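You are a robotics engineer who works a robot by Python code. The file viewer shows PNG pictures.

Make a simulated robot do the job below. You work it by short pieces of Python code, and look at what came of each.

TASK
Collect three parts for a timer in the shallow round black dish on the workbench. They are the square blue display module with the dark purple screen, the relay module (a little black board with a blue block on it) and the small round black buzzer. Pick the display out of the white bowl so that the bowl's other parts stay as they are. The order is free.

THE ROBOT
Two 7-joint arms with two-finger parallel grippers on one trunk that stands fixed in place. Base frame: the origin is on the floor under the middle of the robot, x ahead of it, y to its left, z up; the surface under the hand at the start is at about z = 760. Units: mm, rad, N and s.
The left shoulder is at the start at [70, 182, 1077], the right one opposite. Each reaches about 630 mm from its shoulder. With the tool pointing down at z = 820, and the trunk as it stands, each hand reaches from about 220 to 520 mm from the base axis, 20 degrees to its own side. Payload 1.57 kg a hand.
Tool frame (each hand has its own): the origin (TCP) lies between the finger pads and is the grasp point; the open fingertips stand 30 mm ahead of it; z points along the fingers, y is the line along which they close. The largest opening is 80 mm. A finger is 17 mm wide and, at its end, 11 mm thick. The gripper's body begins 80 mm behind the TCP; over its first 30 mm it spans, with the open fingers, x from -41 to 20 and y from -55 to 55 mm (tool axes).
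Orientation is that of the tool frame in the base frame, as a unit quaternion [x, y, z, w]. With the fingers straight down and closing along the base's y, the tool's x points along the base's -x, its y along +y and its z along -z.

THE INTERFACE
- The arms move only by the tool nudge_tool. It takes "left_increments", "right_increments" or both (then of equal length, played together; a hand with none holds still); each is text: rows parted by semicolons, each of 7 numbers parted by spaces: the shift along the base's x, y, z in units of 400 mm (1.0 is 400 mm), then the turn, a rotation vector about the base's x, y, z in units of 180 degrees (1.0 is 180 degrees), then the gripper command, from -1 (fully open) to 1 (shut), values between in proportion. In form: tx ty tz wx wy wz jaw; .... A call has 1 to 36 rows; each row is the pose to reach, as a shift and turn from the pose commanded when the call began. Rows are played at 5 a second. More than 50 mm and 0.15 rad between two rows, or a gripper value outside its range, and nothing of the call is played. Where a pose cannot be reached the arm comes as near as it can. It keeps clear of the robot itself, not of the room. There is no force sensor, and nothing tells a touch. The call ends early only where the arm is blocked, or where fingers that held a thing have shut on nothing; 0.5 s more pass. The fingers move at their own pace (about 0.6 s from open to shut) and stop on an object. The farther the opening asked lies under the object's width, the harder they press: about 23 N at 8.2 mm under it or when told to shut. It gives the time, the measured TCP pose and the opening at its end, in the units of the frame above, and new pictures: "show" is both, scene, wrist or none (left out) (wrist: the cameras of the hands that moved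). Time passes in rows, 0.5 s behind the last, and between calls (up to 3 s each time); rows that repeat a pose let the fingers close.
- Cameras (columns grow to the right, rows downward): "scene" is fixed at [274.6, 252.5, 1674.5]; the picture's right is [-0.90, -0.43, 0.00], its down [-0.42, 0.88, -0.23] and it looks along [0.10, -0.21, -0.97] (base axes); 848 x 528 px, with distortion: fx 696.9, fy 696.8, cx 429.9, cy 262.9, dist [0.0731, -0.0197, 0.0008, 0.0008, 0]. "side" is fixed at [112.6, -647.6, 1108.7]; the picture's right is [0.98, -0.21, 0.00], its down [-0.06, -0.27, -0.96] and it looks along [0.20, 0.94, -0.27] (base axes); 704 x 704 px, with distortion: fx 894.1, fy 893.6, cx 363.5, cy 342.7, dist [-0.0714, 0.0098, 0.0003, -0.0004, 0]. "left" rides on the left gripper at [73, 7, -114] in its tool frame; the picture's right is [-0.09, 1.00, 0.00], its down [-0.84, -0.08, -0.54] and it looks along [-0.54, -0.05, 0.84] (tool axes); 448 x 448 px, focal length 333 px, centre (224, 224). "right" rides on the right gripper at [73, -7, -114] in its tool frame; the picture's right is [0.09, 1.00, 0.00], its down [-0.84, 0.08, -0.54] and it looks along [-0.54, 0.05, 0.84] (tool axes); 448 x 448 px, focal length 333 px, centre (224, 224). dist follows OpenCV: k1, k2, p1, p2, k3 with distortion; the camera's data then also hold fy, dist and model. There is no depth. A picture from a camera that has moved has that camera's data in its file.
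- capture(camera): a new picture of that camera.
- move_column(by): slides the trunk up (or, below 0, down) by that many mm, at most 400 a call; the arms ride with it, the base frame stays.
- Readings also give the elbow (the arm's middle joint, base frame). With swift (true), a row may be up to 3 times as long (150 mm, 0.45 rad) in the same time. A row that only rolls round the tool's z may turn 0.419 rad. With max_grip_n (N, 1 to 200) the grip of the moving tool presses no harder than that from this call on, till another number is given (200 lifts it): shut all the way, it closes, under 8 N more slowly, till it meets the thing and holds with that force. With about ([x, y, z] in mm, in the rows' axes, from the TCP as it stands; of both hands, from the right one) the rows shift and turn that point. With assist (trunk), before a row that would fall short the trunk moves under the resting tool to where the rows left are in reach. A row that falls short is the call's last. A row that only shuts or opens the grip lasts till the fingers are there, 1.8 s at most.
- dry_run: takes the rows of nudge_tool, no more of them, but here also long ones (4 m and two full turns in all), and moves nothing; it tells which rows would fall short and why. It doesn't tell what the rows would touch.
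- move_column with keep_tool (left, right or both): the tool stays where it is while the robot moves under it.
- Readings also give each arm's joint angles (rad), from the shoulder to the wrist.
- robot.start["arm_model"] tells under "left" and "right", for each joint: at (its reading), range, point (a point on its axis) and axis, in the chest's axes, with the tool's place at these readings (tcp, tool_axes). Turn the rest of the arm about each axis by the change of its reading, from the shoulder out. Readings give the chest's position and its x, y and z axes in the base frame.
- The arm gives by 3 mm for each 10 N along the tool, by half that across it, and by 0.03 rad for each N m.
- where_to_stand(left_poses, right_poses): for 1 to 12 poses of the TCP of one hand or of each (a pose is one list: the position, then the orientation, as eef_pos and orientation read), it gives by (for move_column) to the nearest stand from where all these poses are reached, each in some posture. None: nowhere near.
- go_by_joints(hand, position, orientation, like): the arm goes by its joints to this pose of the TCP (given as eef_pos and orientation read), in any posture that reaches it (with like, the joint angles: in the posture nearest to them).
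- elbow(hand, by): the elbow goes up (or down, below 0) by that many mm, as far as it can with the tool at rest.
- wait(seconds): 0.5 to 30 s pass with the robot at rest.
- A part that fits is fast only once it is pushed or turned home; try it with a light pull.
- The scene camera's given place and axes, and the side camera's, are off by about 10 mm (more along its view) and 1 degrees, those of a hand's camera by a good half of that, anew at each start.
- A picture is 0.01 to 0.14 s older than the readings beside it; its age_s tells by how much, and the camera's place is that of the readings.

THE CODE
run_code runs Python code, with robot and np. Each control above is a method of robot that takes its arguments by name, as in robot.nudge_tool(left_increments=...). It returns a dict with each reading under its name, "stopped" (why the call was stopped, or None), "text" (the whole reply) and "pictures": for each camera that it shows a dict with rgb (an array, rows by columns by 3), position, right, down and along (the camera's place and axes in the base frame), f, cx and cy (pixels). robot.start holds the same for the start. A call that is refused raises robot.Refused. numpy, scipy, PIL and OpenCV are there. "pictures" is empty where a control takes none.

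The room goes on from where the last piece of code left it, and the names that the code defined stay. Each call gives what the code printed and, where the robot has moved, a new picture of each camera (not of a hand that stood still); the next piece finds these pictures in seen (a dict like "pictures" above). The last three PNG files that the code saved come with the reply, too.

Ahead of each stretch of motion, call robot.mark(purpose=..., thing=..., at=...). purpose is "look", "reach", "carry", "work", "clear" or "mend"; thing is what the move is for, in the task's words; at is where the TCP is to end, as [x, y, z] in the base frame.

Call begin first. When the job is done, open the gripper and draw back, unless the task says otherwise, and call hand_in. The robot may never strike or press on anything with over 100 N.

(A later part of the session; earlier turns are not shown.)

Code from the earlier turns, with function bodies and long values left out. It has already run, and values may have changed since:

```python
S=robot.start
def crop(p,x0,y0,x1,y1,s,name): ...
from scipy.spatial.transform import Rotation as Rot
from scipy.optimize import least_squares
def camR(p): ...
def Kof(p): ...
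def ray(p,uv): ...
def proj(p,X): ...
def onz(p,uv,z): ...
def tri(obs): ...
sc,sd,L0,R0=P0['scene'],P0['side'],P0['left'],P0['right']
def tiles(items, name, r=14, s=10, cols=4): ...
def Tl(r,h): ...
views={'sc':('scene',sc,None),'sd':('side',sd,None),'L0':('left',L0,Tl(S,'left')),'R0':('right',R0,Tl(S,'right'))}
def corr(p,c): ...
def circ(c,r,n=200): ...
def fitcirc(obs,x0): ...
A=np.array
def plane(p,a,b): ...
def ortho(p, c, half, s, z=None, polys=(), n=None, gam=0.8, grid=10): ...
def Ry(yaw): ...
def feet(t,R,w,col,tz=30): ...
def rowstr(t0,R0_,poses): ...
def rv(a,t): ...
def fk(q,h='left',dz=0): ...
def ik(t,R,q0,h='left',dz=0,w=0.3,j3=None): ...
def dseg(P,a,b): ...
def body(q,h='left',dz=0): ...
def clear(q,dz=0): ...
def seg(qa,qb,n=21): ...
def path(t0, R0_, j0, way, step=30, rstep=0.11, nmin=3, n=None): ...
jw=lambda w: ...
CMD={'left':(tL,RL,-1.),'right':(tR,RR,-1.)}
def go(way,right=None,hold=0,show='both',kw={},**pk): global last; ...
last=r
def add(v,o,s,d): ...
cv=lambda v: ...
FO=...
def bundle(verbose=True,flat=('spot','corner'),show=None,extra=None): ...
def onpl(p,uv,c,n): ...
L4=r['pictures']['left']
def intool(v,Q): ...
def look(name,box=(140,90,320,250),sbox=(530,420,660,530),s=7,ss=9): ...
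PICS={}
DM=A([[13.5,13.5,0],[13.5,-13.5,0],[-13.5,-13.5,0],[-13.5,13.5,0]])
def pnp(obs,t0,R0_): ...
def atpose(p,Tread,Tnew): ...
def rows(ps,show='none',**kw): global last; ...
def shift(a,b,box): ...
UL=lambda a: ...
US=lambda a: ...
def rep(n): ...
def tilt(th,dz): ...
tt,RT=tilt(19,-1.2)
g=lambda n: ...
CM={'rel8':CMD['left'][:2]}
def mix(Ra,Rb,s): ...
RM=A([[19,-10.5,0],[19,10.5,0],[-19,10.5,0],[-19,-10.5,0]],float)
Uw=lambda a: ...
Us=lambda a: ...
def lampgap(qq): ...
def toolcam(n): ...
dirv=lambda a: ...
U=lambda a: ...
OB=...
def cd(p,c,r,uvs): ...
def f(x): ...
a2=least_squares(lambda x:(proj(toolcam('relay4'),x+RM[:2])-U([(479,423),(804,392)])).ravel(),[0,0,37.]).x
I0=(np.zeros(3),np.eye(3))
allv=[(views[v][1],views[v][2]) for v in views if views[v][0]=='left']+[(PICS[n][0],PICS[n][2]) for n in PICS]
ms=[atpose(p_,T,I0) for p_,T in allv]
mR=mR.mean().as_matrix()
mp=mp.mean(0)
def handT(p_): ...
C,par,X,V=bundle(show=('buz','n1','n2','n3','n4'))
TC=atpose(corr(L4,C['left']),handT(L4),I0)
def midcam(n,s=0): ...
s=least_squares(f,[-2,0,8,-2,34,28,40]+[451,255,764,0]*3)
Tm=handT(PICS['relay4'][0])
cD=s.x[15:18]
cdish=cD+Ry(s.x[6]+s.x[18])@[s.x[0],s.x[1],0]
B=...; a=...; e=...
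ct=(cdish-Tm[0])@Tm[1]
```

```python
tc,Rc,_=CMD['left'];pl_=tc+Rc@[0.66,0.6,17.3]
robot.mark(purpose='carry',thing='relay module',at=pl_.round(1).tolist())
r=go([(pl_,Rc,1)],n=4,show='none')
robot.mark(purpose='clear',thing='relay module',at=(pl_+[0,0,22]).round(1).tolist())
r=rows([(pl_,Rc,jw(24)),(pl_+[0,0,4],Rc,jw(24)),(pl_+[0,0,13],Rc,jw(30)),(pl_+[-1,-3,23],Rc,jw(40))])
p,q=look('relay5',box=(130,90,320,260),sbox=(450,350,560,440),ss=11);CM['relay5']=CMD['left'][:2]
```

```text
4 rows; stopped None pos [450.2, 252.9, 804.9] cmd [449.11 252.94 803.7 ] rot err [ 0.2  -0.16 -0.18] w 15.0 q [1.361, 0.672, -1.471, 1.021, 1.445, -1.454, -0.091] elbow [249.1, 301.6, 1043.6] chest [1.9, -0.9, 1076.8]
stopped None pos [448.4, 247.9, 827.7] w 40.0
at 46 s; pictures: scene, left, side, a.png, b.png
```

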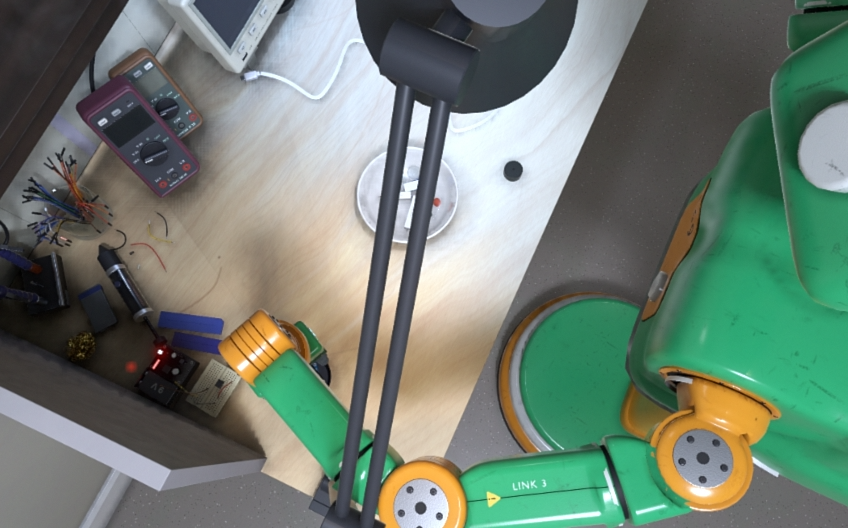

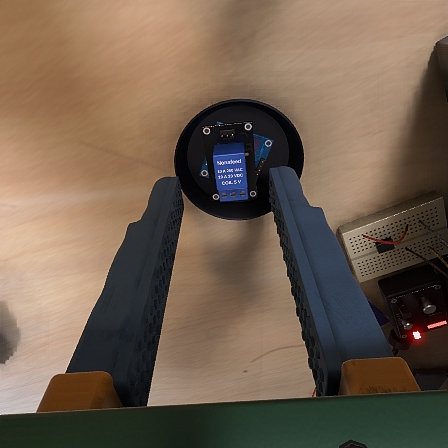

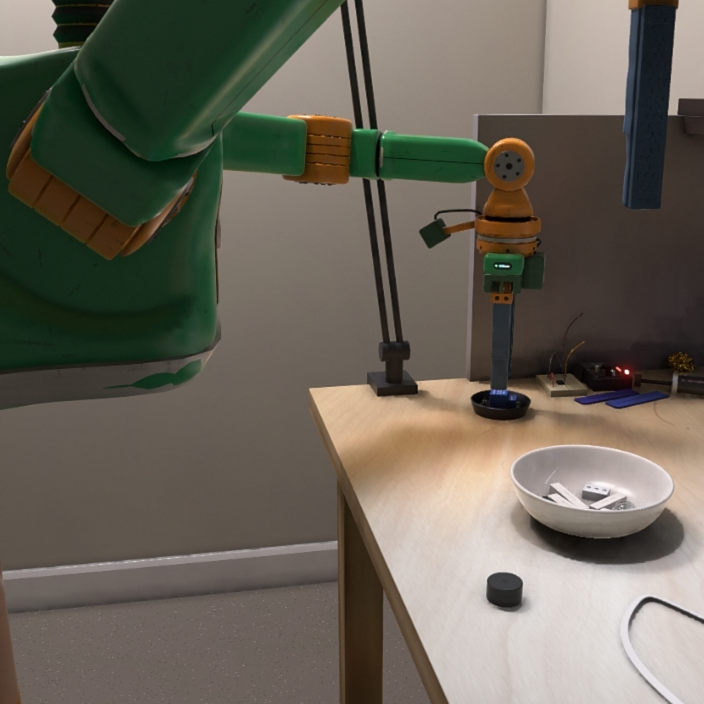

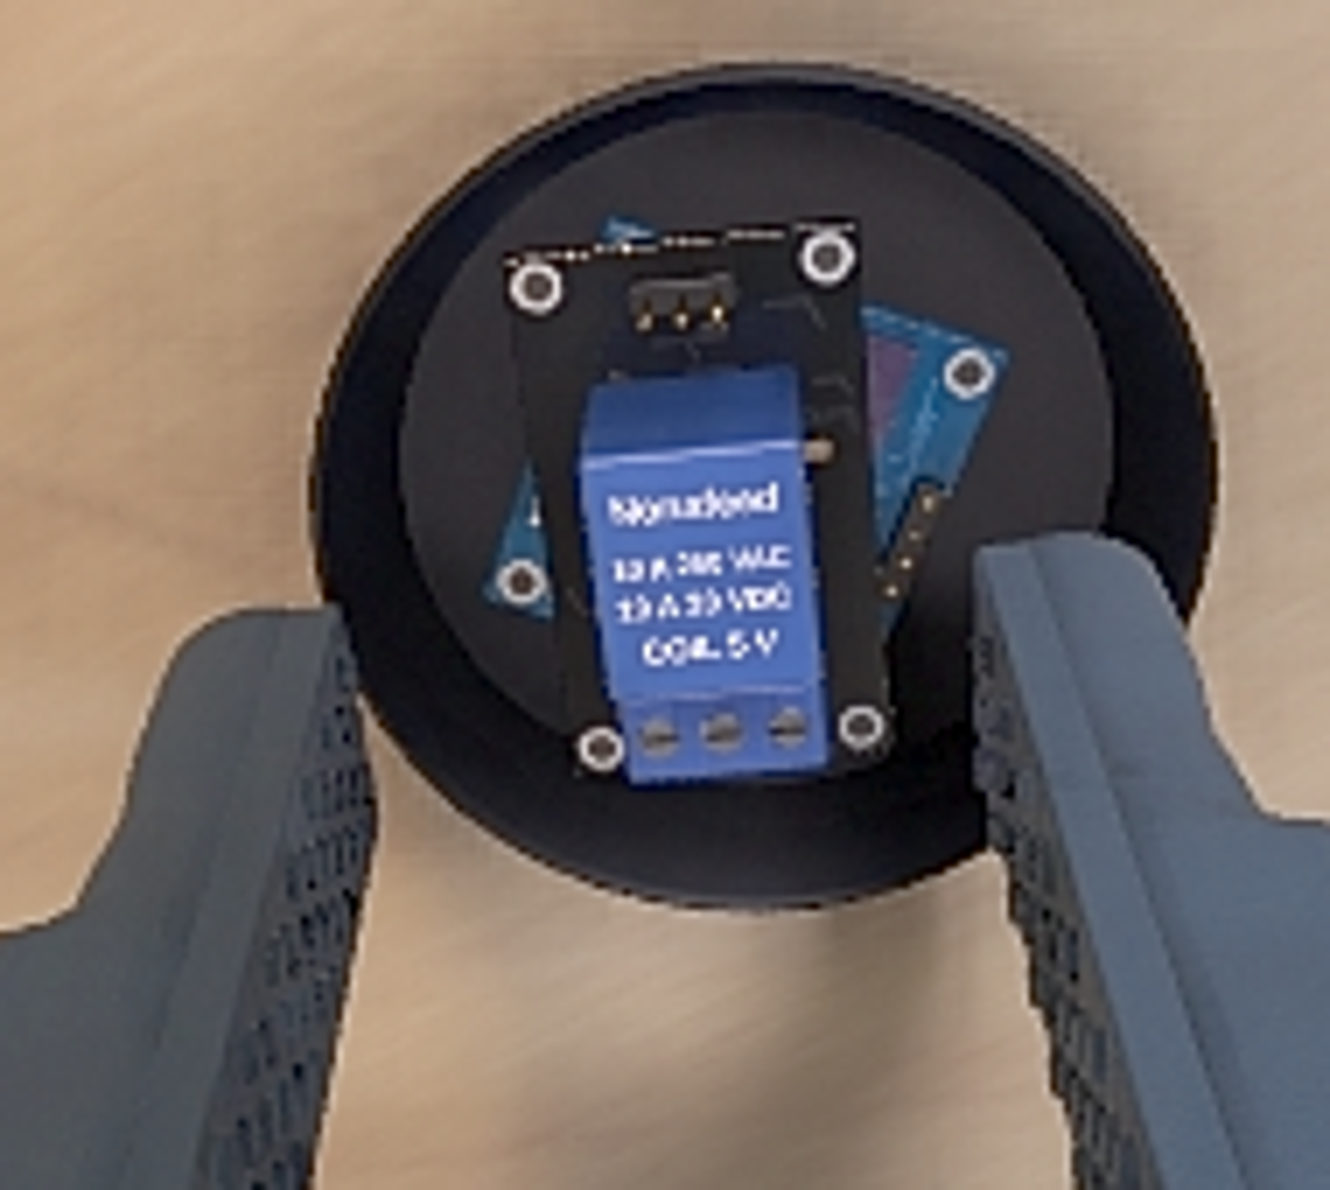

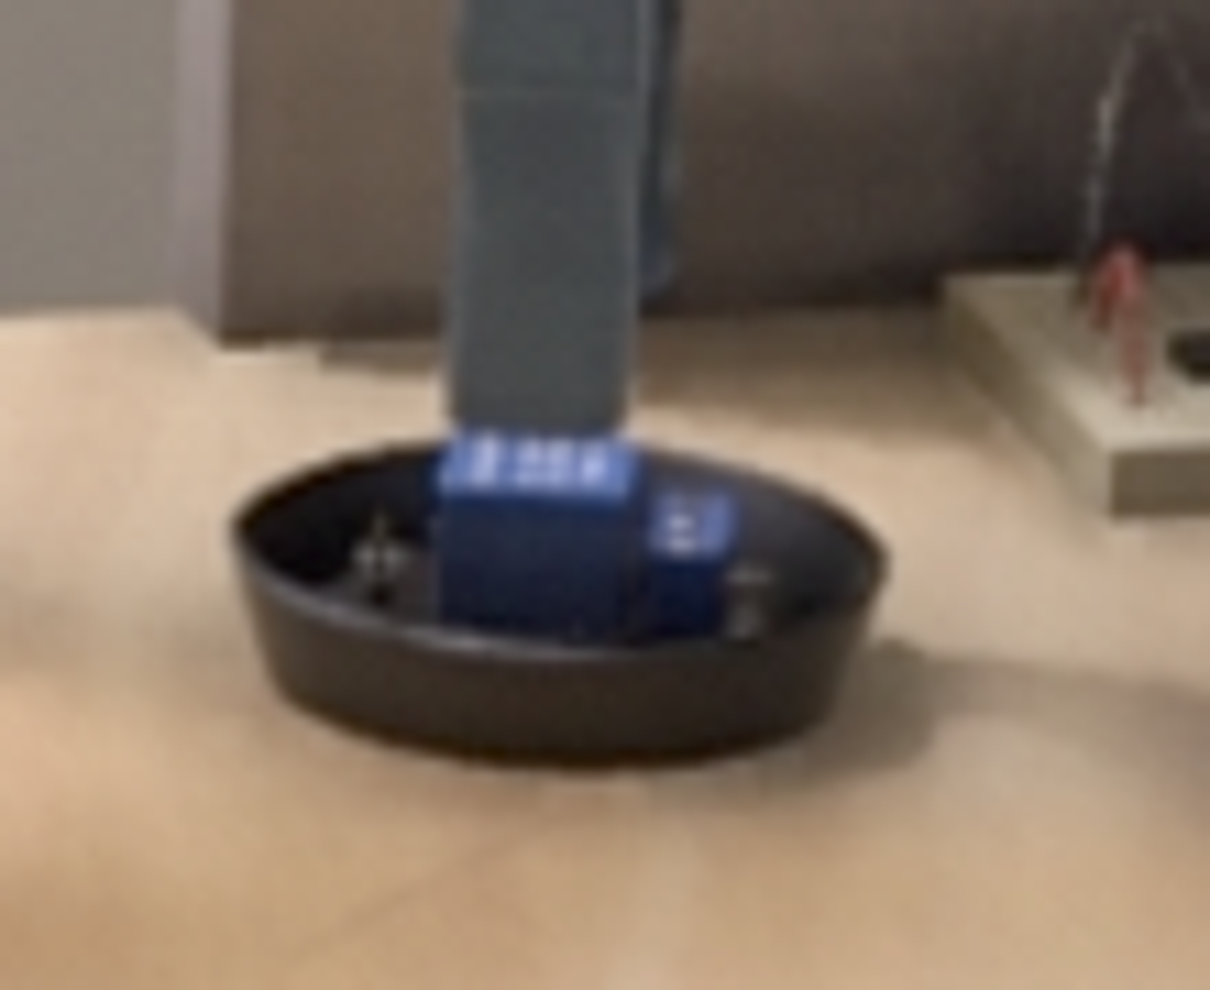

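```python
OB['relay5']=dict(h=([1,3],[(521,583),(969,374)]),rim=[(770,61),(307,490),(1219,470),(760,910),(450,796),(950,868),(430,200),(1100,196)],fl=[(765,111),(400,440),(1115,440),(480,675),(1000,200)])
s=least_squares(f,[-2,0,8,-2,34,28,40]+[451,255,764,0]*4);print(s.x,np.abs(s.fun).max())
cD=s.x[19:22];cdish=cD+Ry(s.x[6]+s.x[22])@[s.x[0],s.x[1],0]
a,B,e=pnp([(midcam('relay5'),np.r_[RM,[[11.4,-7.5,-15.3],[11.4,7.5,-15.3]]],U([(536,287),(828,258),(861,726),(601,748),(579,458),(803,437)]))],A([450,252,768.]),Ry(-25))
print('dish',cdish,'relay',a,(a-cdish)@Ry(-25),np.degrees(Rot.from_matrix(Ry(-25).T@B).as_rotvec()),e);relay_t,relay_R=a,B
bz=fitcirc([(V['sd'],A([460,370])+A([(107,843),(252,848),(180,809),(180,881)])/4),(V['R0'],A([(234.1,37.7),(223,24.8),(223,50.6)]))],[322,-117,773,13]);print('buz',bz,shift(sd,q,(480,565,530,612)))
tc,Rc,jc=CMD['left'];bp=A([322.1,-116.5,799])
for yw in(20,40):
    ps=path(tc,Rc,jc,[([420,180,848],Ry(-15),jw(40)),([350,-40,852],Ry(yw-10),jw(40)),(bp+[0,0,22],Ry(yw),jw(40)),(bp,Ry(yw),jw(40))],step=28)
    print(len(ps),robot.dry_run(left_increments=rowstr(tc,Rc,ps))['text'])
qq=A(last['left_joint angles']);q_,e=ik(bp,Ry(20),qq);print(q_,e,fk(q_)[2][3])
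```

```text
[ -1.66  -0.05   8.46  -1.97  33.68  27.86  39.98 451.58 256.62 765.17  -0.24 452.53 256.02 764.63  -0.47 451.89 255.45 765.03   0.03 449.43 254.17
 766.15   0.68] 0.7728144822878278
dish [450.72 255.2  766.15] relay [449.39 251.27 769.88] [-0.46 -4.12 -3.73] [-1.56 -0.94 -0.65] [ 0.2 -0.2 -0.1 -0.3 -0.1  0.1  0.   0.2  0.4  0.1 -0.4  0.1]
buz (array([ 322.11, -116.34,  774.67,   12.66]), array([-0.4, -0.1,  0.3,  0.3,  0.2,  0.3, -0.1])) [0.01 0.05]
20 every row is in reach
20 every row is in reach
[ 1.31 -0.39 -1.57  0.95  1.32 -1.5   1.7 ] 2.7859425430349036 [ 255.93   78.72 1026.52]
at 46 s; pictures: scene, side
```

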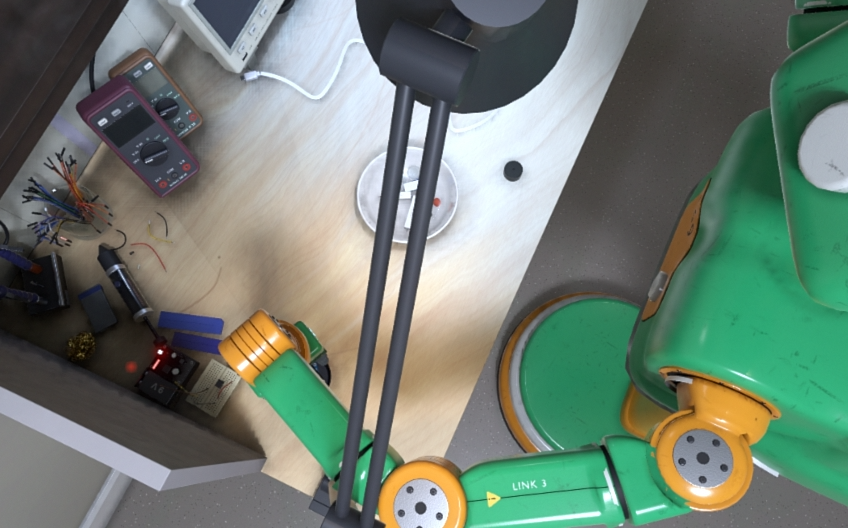

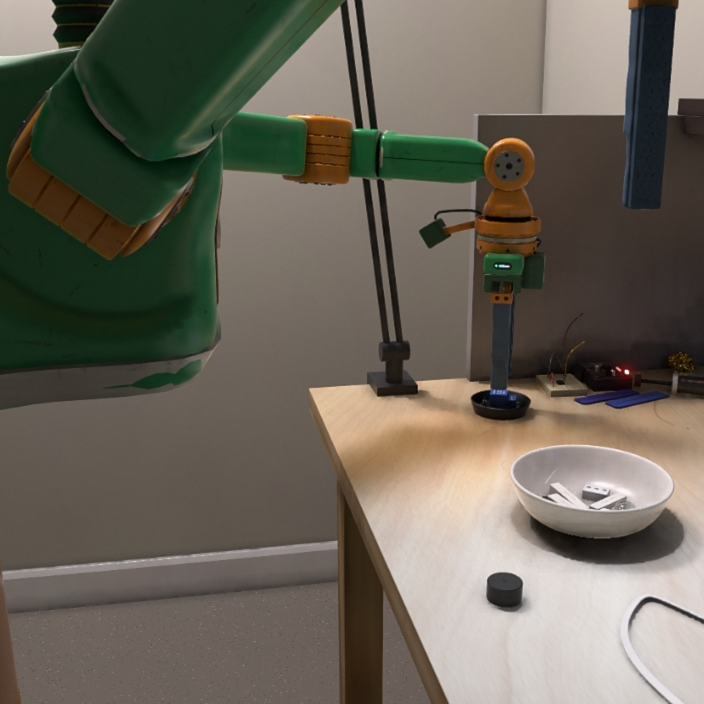

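```python
bp=A([322.1,-116.5,797])
robot.mark(purpose='reach',thing='buzzer',at=bp.tolist())
r=go([([422,180,845],Ry(-15),jw(40)),([346,-45,848],Ry(16),jw(40)),(bp+[0,0,20],Ry(25),jw(40))],step=28,show='none')
p,q=look('buz',box=(150,100,300,250),sbox=(450,520,570,630),s=7,ss=9);CM['buz']=CMD['left'][:2]
```

```text
19 rows; stopped None pos [322.2, -116.6, 816.3] cmd [ 322.1 -116.5  817. ] rot err [ 0.02 -0.11 -0.18] w 40.0 q [1.356, -0.389, -1.546, 0.991, 1.344, -1.548, 1.812] elbow [260.0, 78.3, 1036.8] chest [2.8, -2.2, 1077.1]
at 51 s; pictures: scene, left, side, a.png, b.png
```

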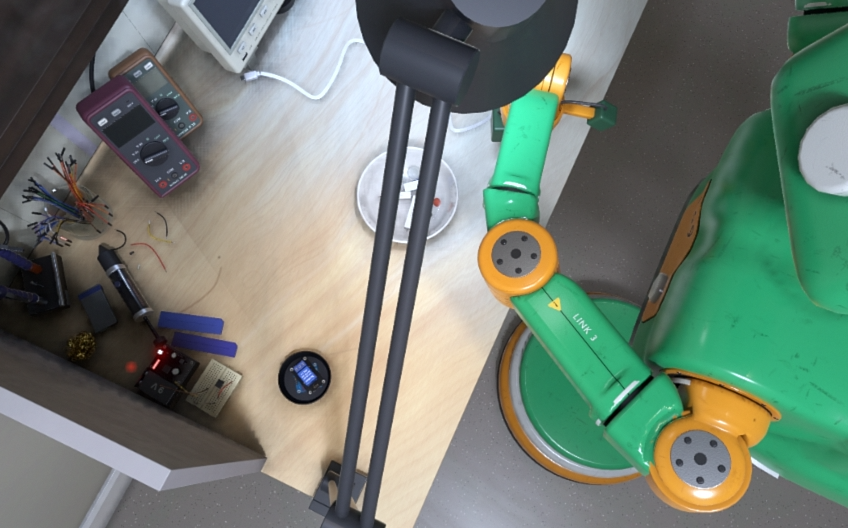

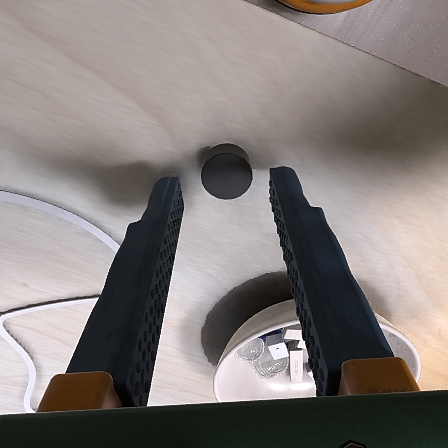

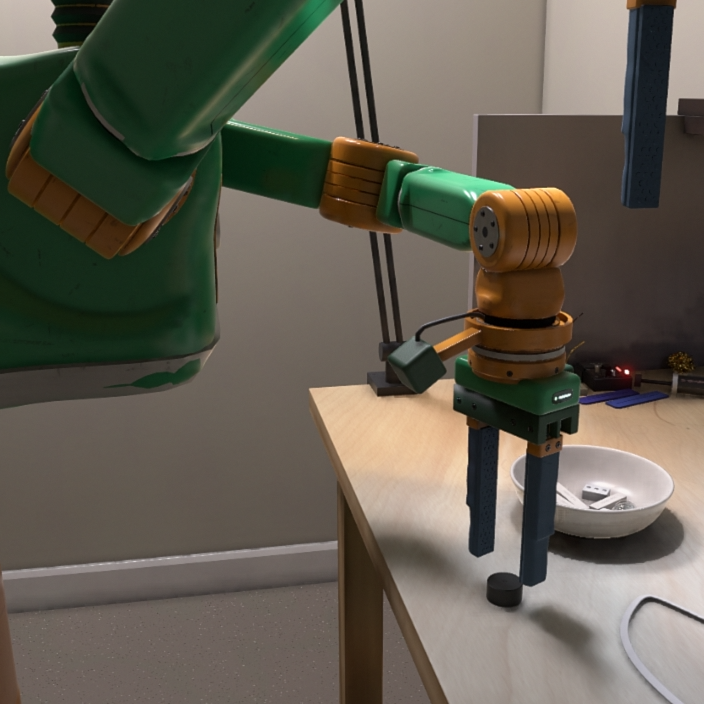

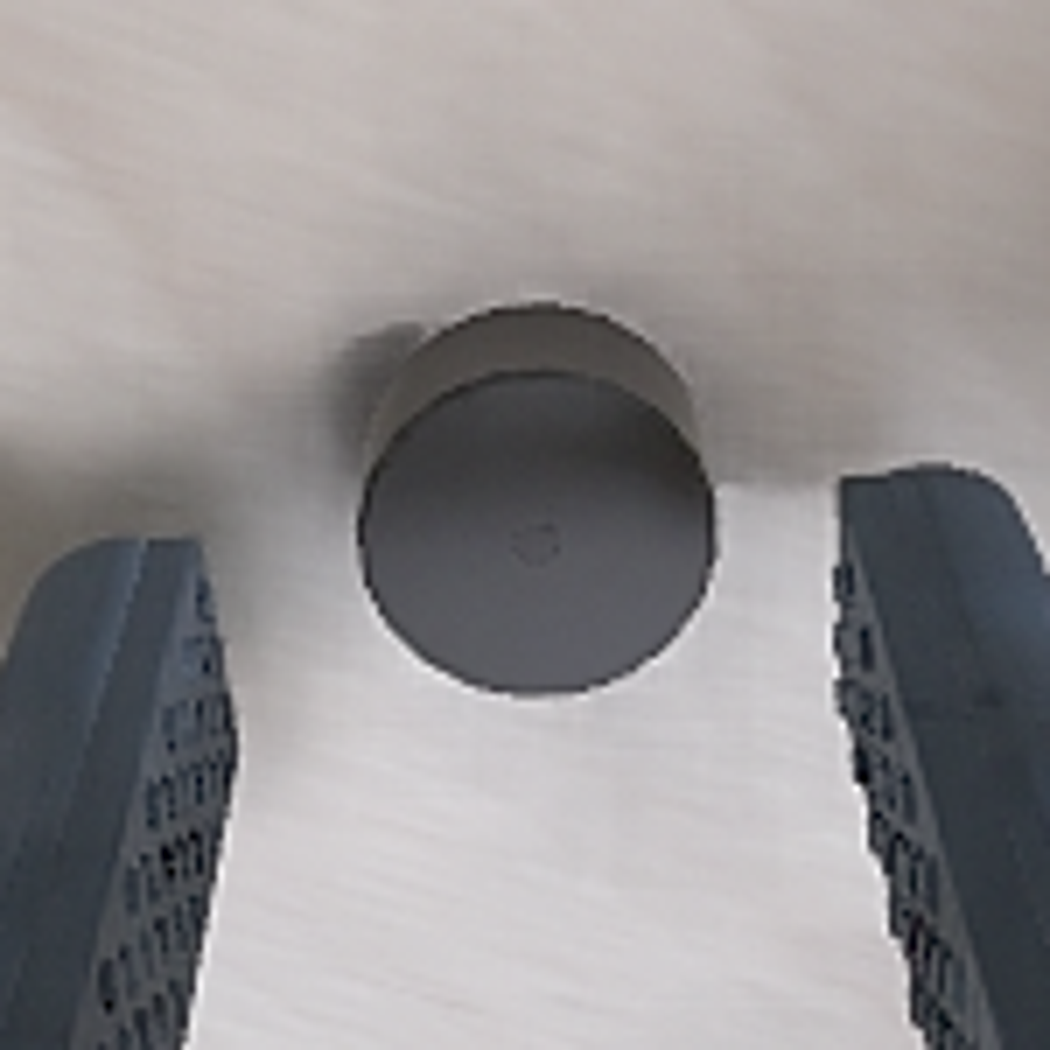

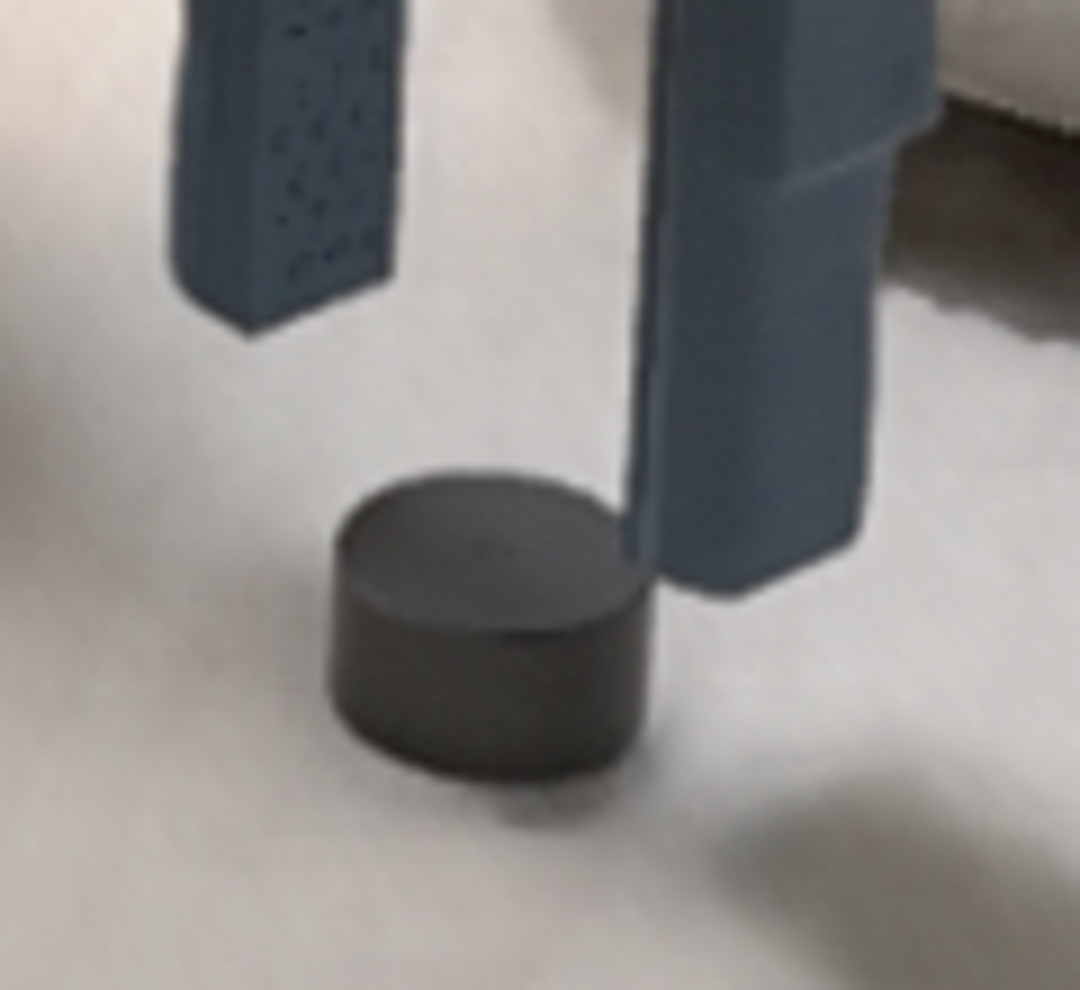

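```python
Ub=lambda a:A([150,100])+A(a,float)/7
top=Ub([(357,537),(718,528),(537,369),(535,698),(410,650),(670,643)])
s=least_squares(lambda x:cd(TC,x[:3],12.66,top)+cd(TC,x[:3]+[0,0,x[3]],12.66,Ub([(535,301),(430,338),(640,331)])),[0,0,43,14]);print(s.x,s.fun.round(1))
Th=handT(PICS['buz'][0]);Q,e=tri([(p,Ub((537,543))),(q,A([450,520])+A([494,552])/9)]);print(Q,(Q-Th[0])@Th[1],e)
bt=(s.x[:3]+(Q-Th[0])@Th[1])/2
tc,Rc,_=CMD['left'];d_=bt-[0,0,23];print(d_)
assert np.abs(d_[:2]).max()<4 and 16<d_[2]<24
gt=tc+Rc@d_
r=go([(gt,Rc,jw(34))],n=4,show='none')
if r:
    r=rows([(gt,Rc,1)],max_grip_n=10)
    p,q=look('buz2',box=(150,100,300,250),sbox=(450,520,570,630),s=7,ss=9);CM['buz2']=CMD['left'][:2]
```

```text
[ 0.34  0.85 41.34 13.16] [-0.1  0.   0.  -0.  -0.   0.2  0.   0.2 -0.3]
[ 321.19 -118.22  775.64] [ 0.48  0.73 40.35] [array([-0.1,  0.2]), array([-0.2,  0.1])]
[ 0.41  0.79 17.85]
4 rows; stopped None pos [322.0, -115.9, 798.5] cmd [ 321.4  -115.96  799.15] rot err [ 0.2   0.16 -0.18] w 33.7 q [1.311, -0.394, -1.574, 0.955, 1.318, -1.513, 1.789] elbow [257.9, 74.7, 1029.8] chest [2.9, -2.3, 1077.1]
stopped None pos [321.9, -116.3, 798.7] w 24.8
at 53 s; pictures: scene, left, side, a.png, b.png
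```

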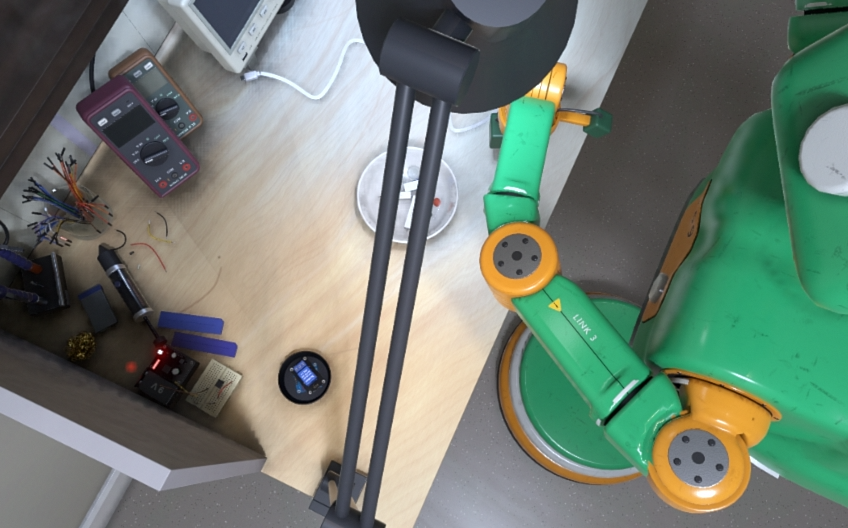

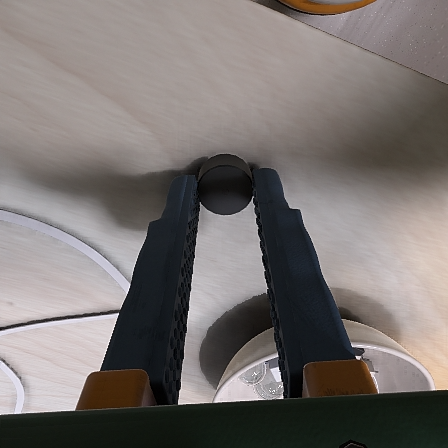

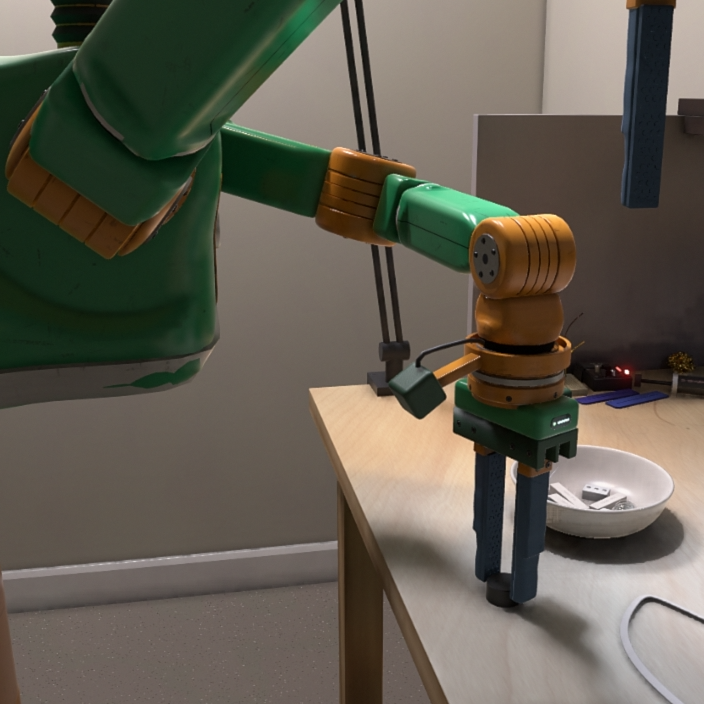

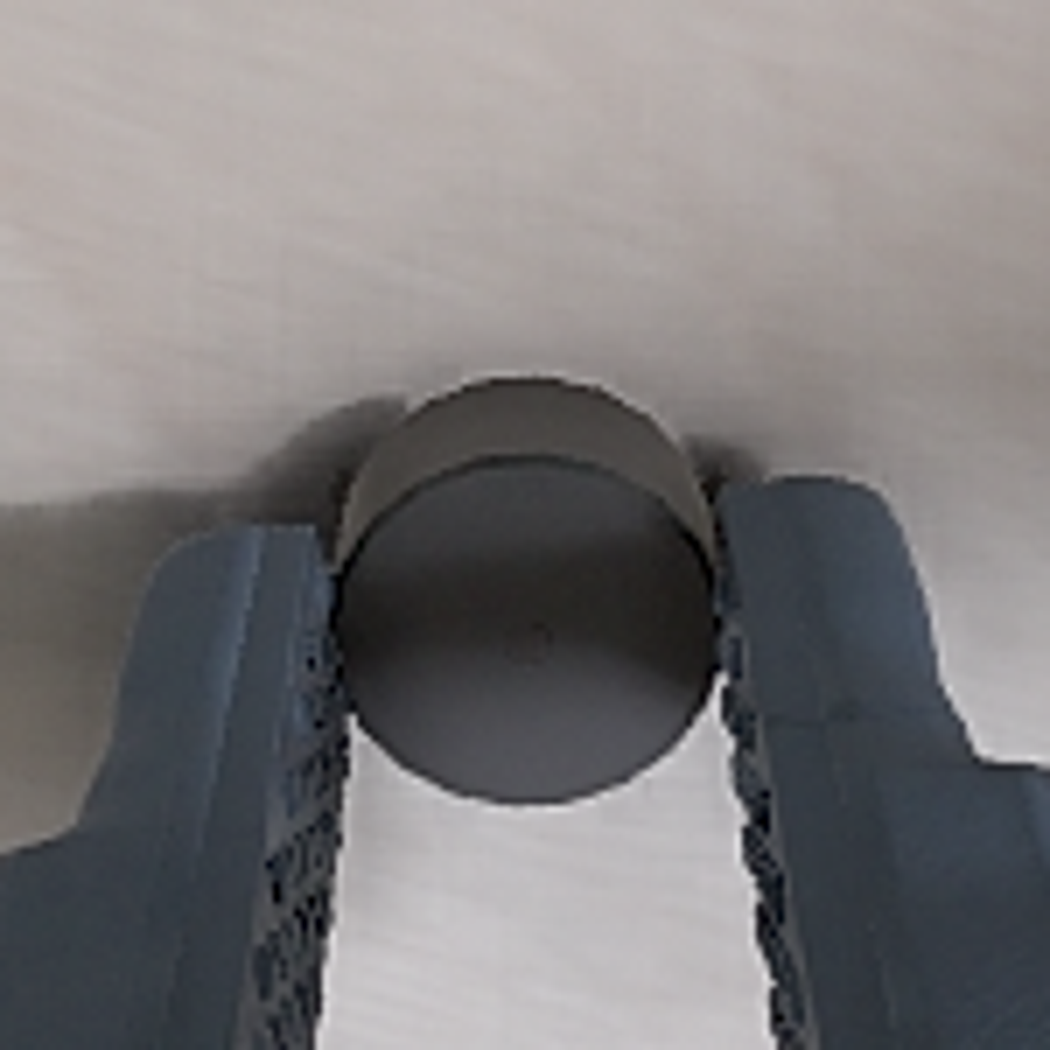

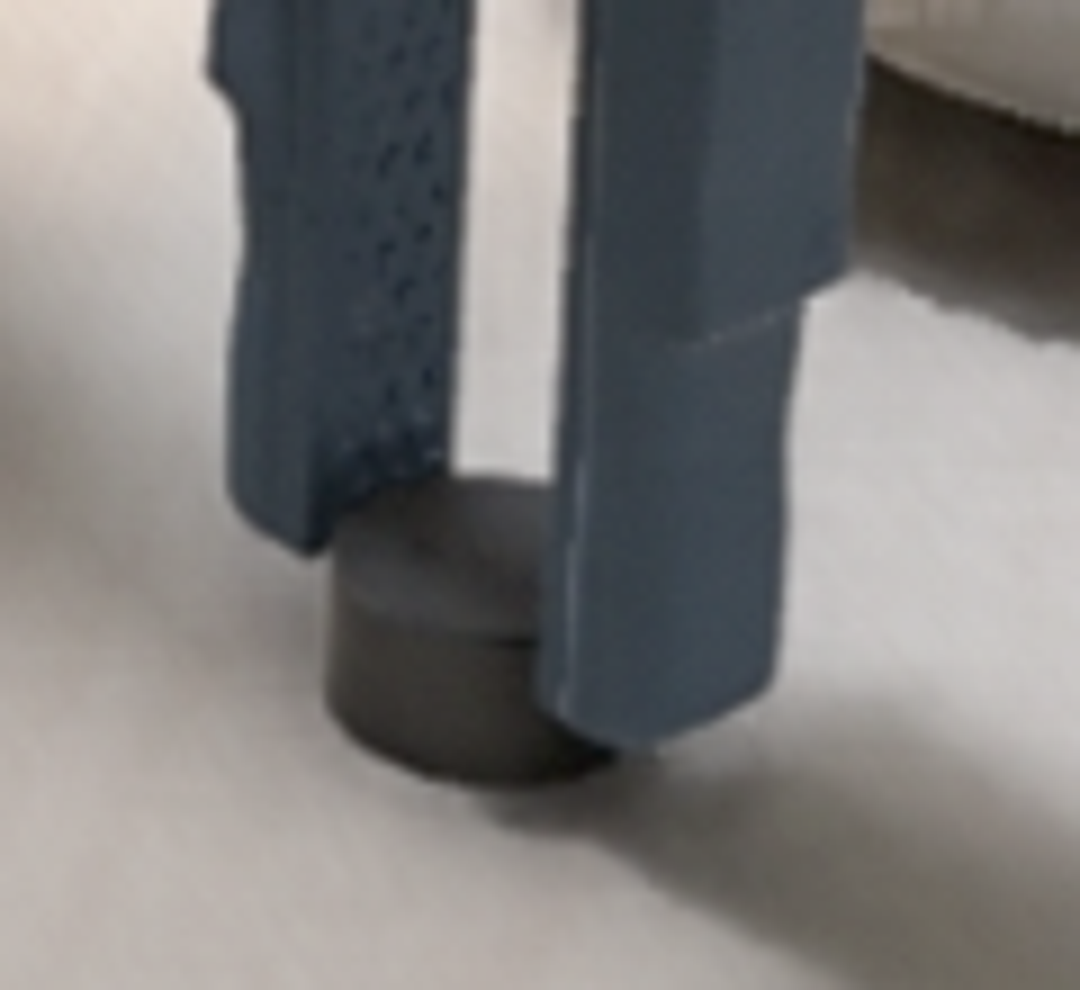

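```python
tc,Rc,jc=CMD['left'];hp=A([451.5,255.3,829])+17*dirv(65)
way=[(tc+[2,9,30],Ry(26),1),([345,-20,858],Ry(35),1),([440,215,853],Ry(60),1),(hp,Ry(65),1)]
qq=A(last['left_joint angles']);gaps=[]
for t,R,_ in path(tc,Rc,jc,way,step=28):
    qq,e=ik(t,R,qq,j3=-1.43);gaps.append(round(lampgap(qq)))
print(gaps);assert min(gaps)>8
robot.mark(purpose='carry',thing='buzzer',at=[round(hp[0],1),round(hp[1],1),808])
r=go(way,step=28,show='none')
p,q=look('buz3',box=(130,60,320,230),sbox=(450,350,560,440),ss=11);CM['buz3']=CMD['left'][:2]
```

```text
[219, 215, 206, 190, 168, 142, 118, 96, 76, 58, 43, 32, 25, 21, 20, 19, 19, 18, 16, 15, 15]
21 rows; stopped None pos [459.2, 268.6, 829.6] cmd [458.68 270.71 829.  ] rot err [ 0.04  0.16 -0.07] w 24.8 q [1.395, 0.648, -1.372, 0.883, 1.407, -1.55, 1.356] elbow [256.1, 295.5, 1049.6] chest [4.5, -5.0, 1075.9]
at 58 s; pictures: scene, left, side, a.png, b.png
```

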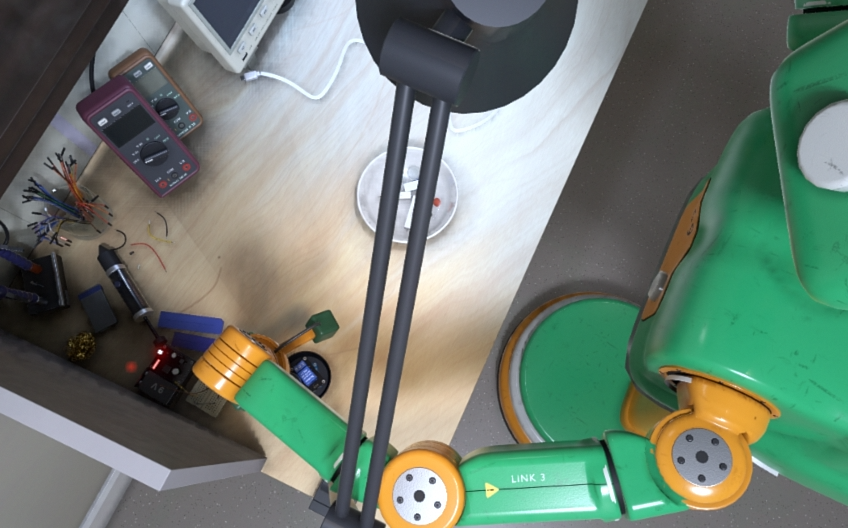

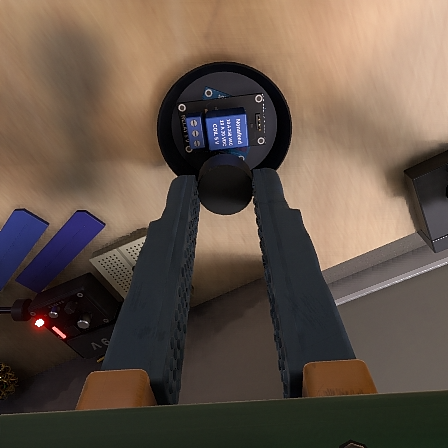

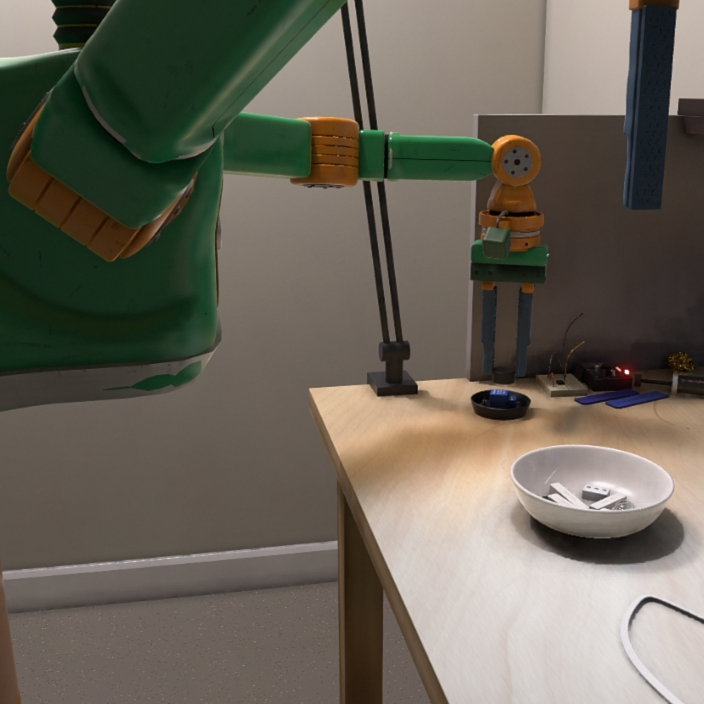

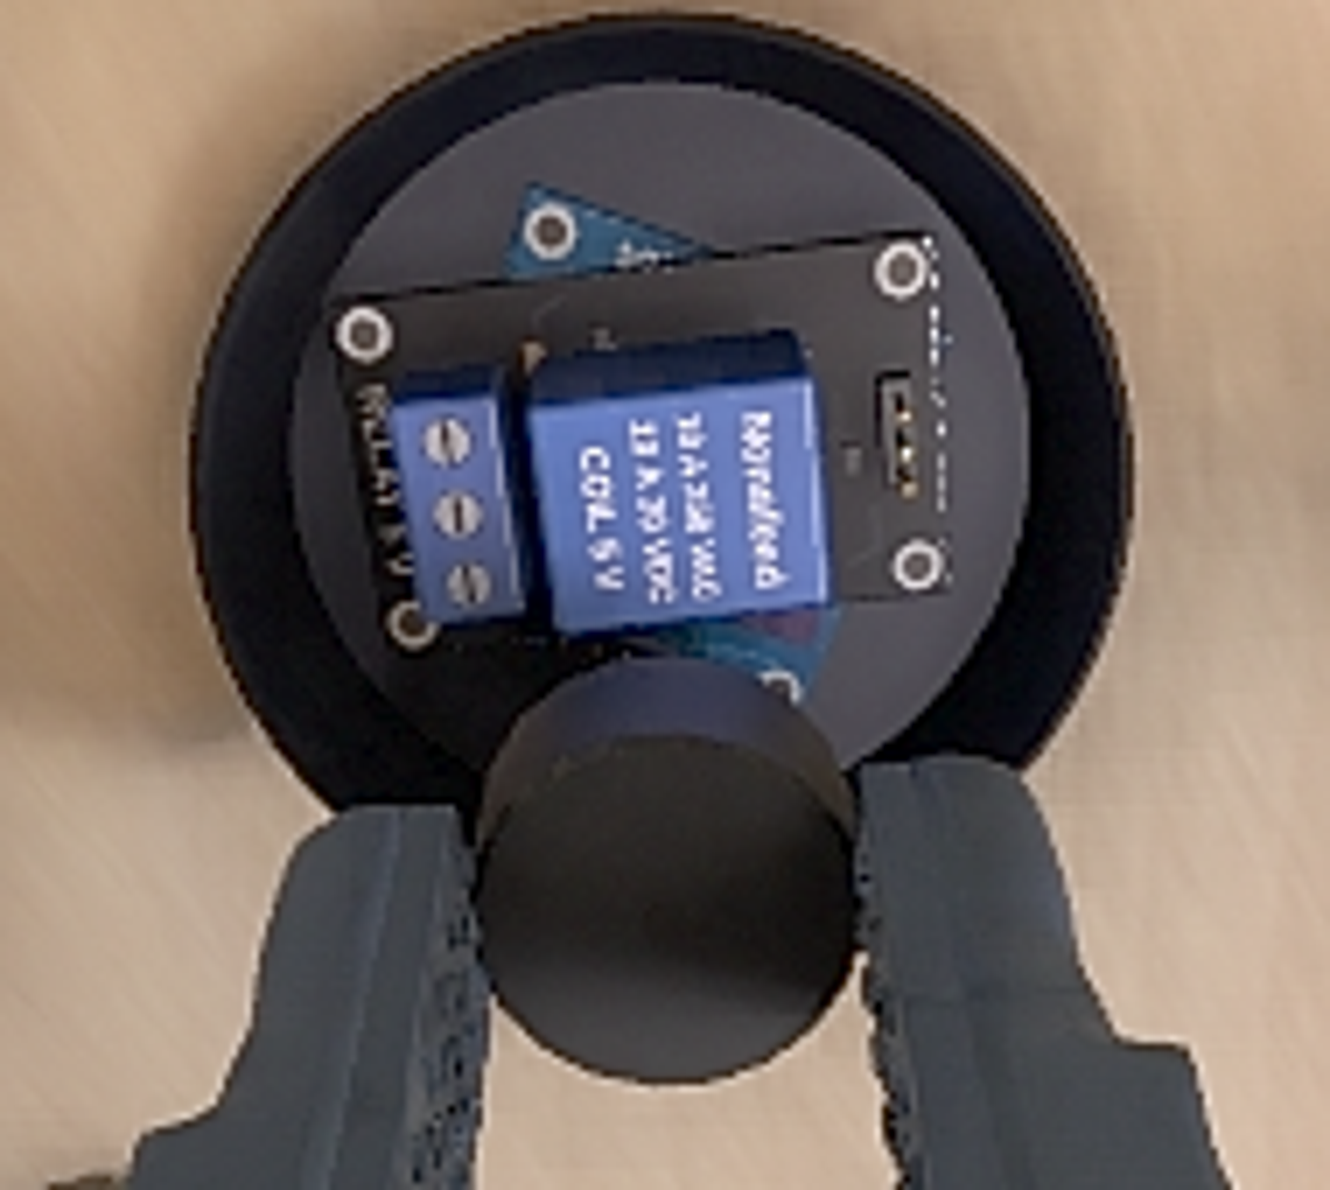

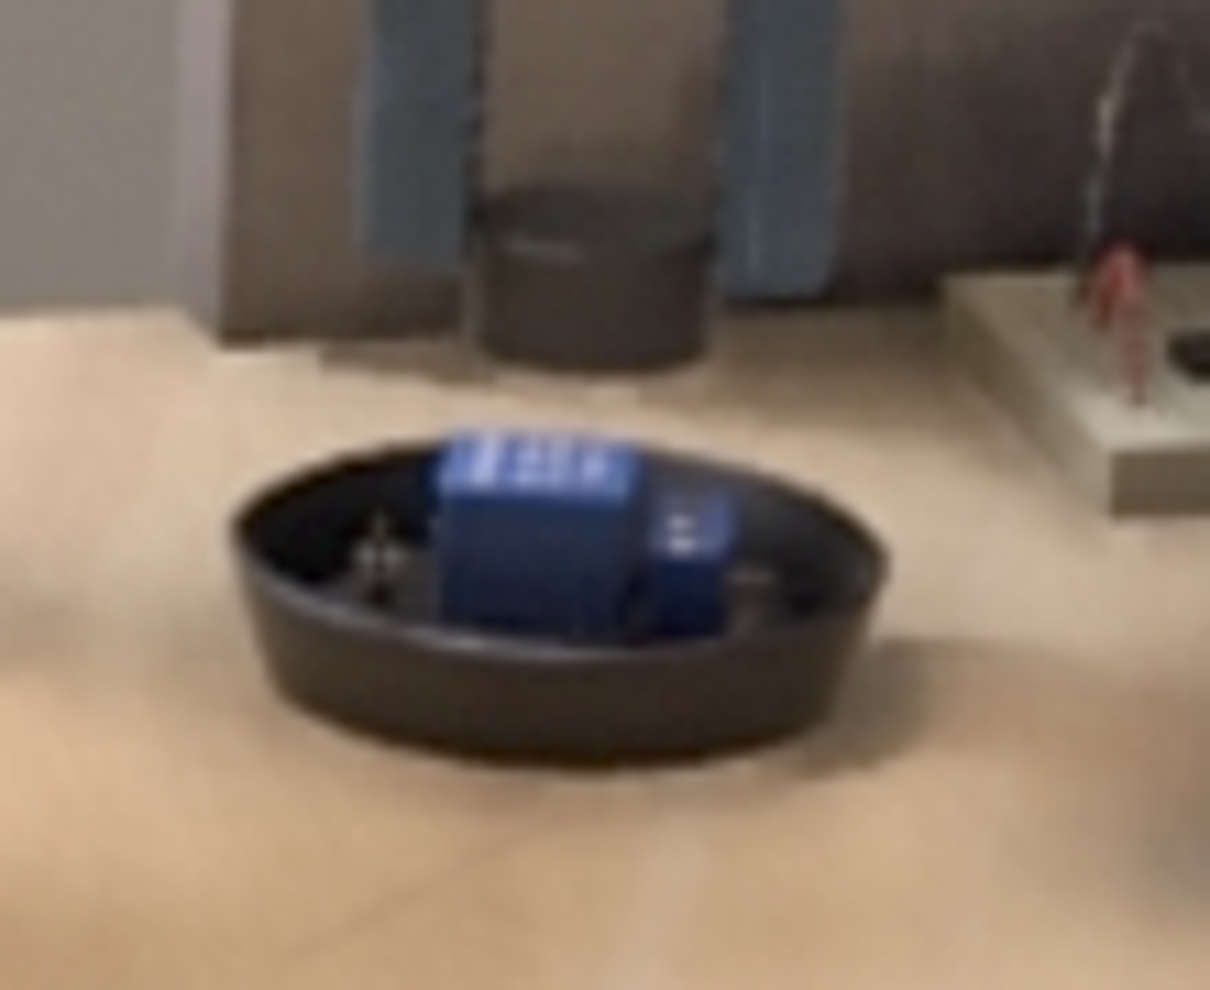

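```python
U3=lambda a:A([130,60])+A(a,float)/7
BM=A([[11.4,-7.6,-15.3],[-7.4,-7.6,-15.3],[-7.4,7.6,-15.3],[11.4,7.6,-15.3]])
a,B,e=pnp([(TC,np.r_[RM,BM],U3([(901,270),(917,566),(411,623),(364,335),(815,372),(527,404),(559,636),(834,604)]))],A([20,0,60.]),Ry(65).T@Ry(-25));print('relay',a,np.degrees(Rot.from_matrix(B@(Ry(65).T@Ry(-25)).T).as_rotvec()),e)
print('block top',a+BM@B.T,'block foot',a+A([[2,7.75,0]])@B.T,'board edge',a+A([[0,13,0]])@B.T)
s=least_squares(lambda x:cd(TC,x[:3],33.7,U3([(660,9),(185,470),(1137,450),(330,806),(1023,765),(320,146),(1000,143)]))+cd(TC,x[:3]+[0,0,10.45],27.88,U3([(660,81),(289,450),(1031,440),(400,190),(900,164),(900,727),(440,745)])),[17,0,55.]);print('rim',s.x,s.fun.round(1));rimT=s.x
s=least_squares(lambda x:cd(TC,x[:3],12.66,Ub([(520,456),(527,805),(335,640),(722,630),(400,764),(660,755)]))+cd(TC,x[:3]+[0,0,x[3]],12.66,Ub([(525,376),(410,413),(640,409)])),[0,0,23,14.]);print('buzzer',s.x,s.fun.round(1));bzT=s.x
print(shift(PICS['buz2'][0],PICS['buz3'][0],(204,198,246,222)))
print(tri([(midcam('buz'),Ub((535,301))),(V['sd'],A([450,520])+A([372,745])/9)]))
```

```text
relay [20.6   0.66 60.04] [ 1.79 -3.08 -0.79] [ 0.2  0.   0.1  0.  -0.   0.2 -0.2 -0.1  0.1  0.1  0.1  0.4 -0.1 -0.4 -0.2 -0.3]
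block top [[29.16 12.42 45.54]
 [28.91 -6.37 44.94]
 [13.74 -6.15 44.13]
 [13.98 12.64 44.73]] block foot [[12.88  2.77 59.69]] board edge [[ 7.62  0.85 59.35]]
rim [16.6   1.21 56.08] [ 0.4 -0.5 -0.6  0.1  0.7 -0.4 -0.4  0.5 -0.1  0.   0.6 -0.1  0.2 -0. ]
buzzer [ 0.44  0.03 26.59 13.63] [-0.2 -0.2  0.3  0.1 -0.2  0.2  0.2 -0.1 -0.2]
[-0.08  0.11]
(array([ 309.74, -122.53,  762.2 ]), [array([-0.5,  1. ]), array([-0.7,  0.2])])
at 58 s; pictures: none, as the robot has not moved
```

```python
tc,Rc,_=CMD['left'];pl_=tc+Rc@[-0.9,1.1,18.5]
robot.mark(purpose='carry',thing='buzzer',at=pl_.round(1).tolist())
r=go([(tc+Rc@[-1.5,0.8,4],Rc,1),(pl_,Rc,1)],n=6,show='none')
p,q=look('buz4',box=(130,60,320,230),sbox=(450,350,560,440),ss=11);CM['buz4']=CMD['left'][:2]
```

```text
6 rows; stopped None pos [457.6, 272.4, 810.5] cmd [458.07 271.99 810.5 ] rot err [ 0.13  0.22 -0.07] w 24.8 q [1.346, 0.637, -1.374, 0.86, 1.393, -1.499, 1.344] elbow [254.6, 293.8, 1038.8] chest [2.6, -3.1, 1076.2]
at 59 s; pictures: scene, left, side, a.png, b.png
```

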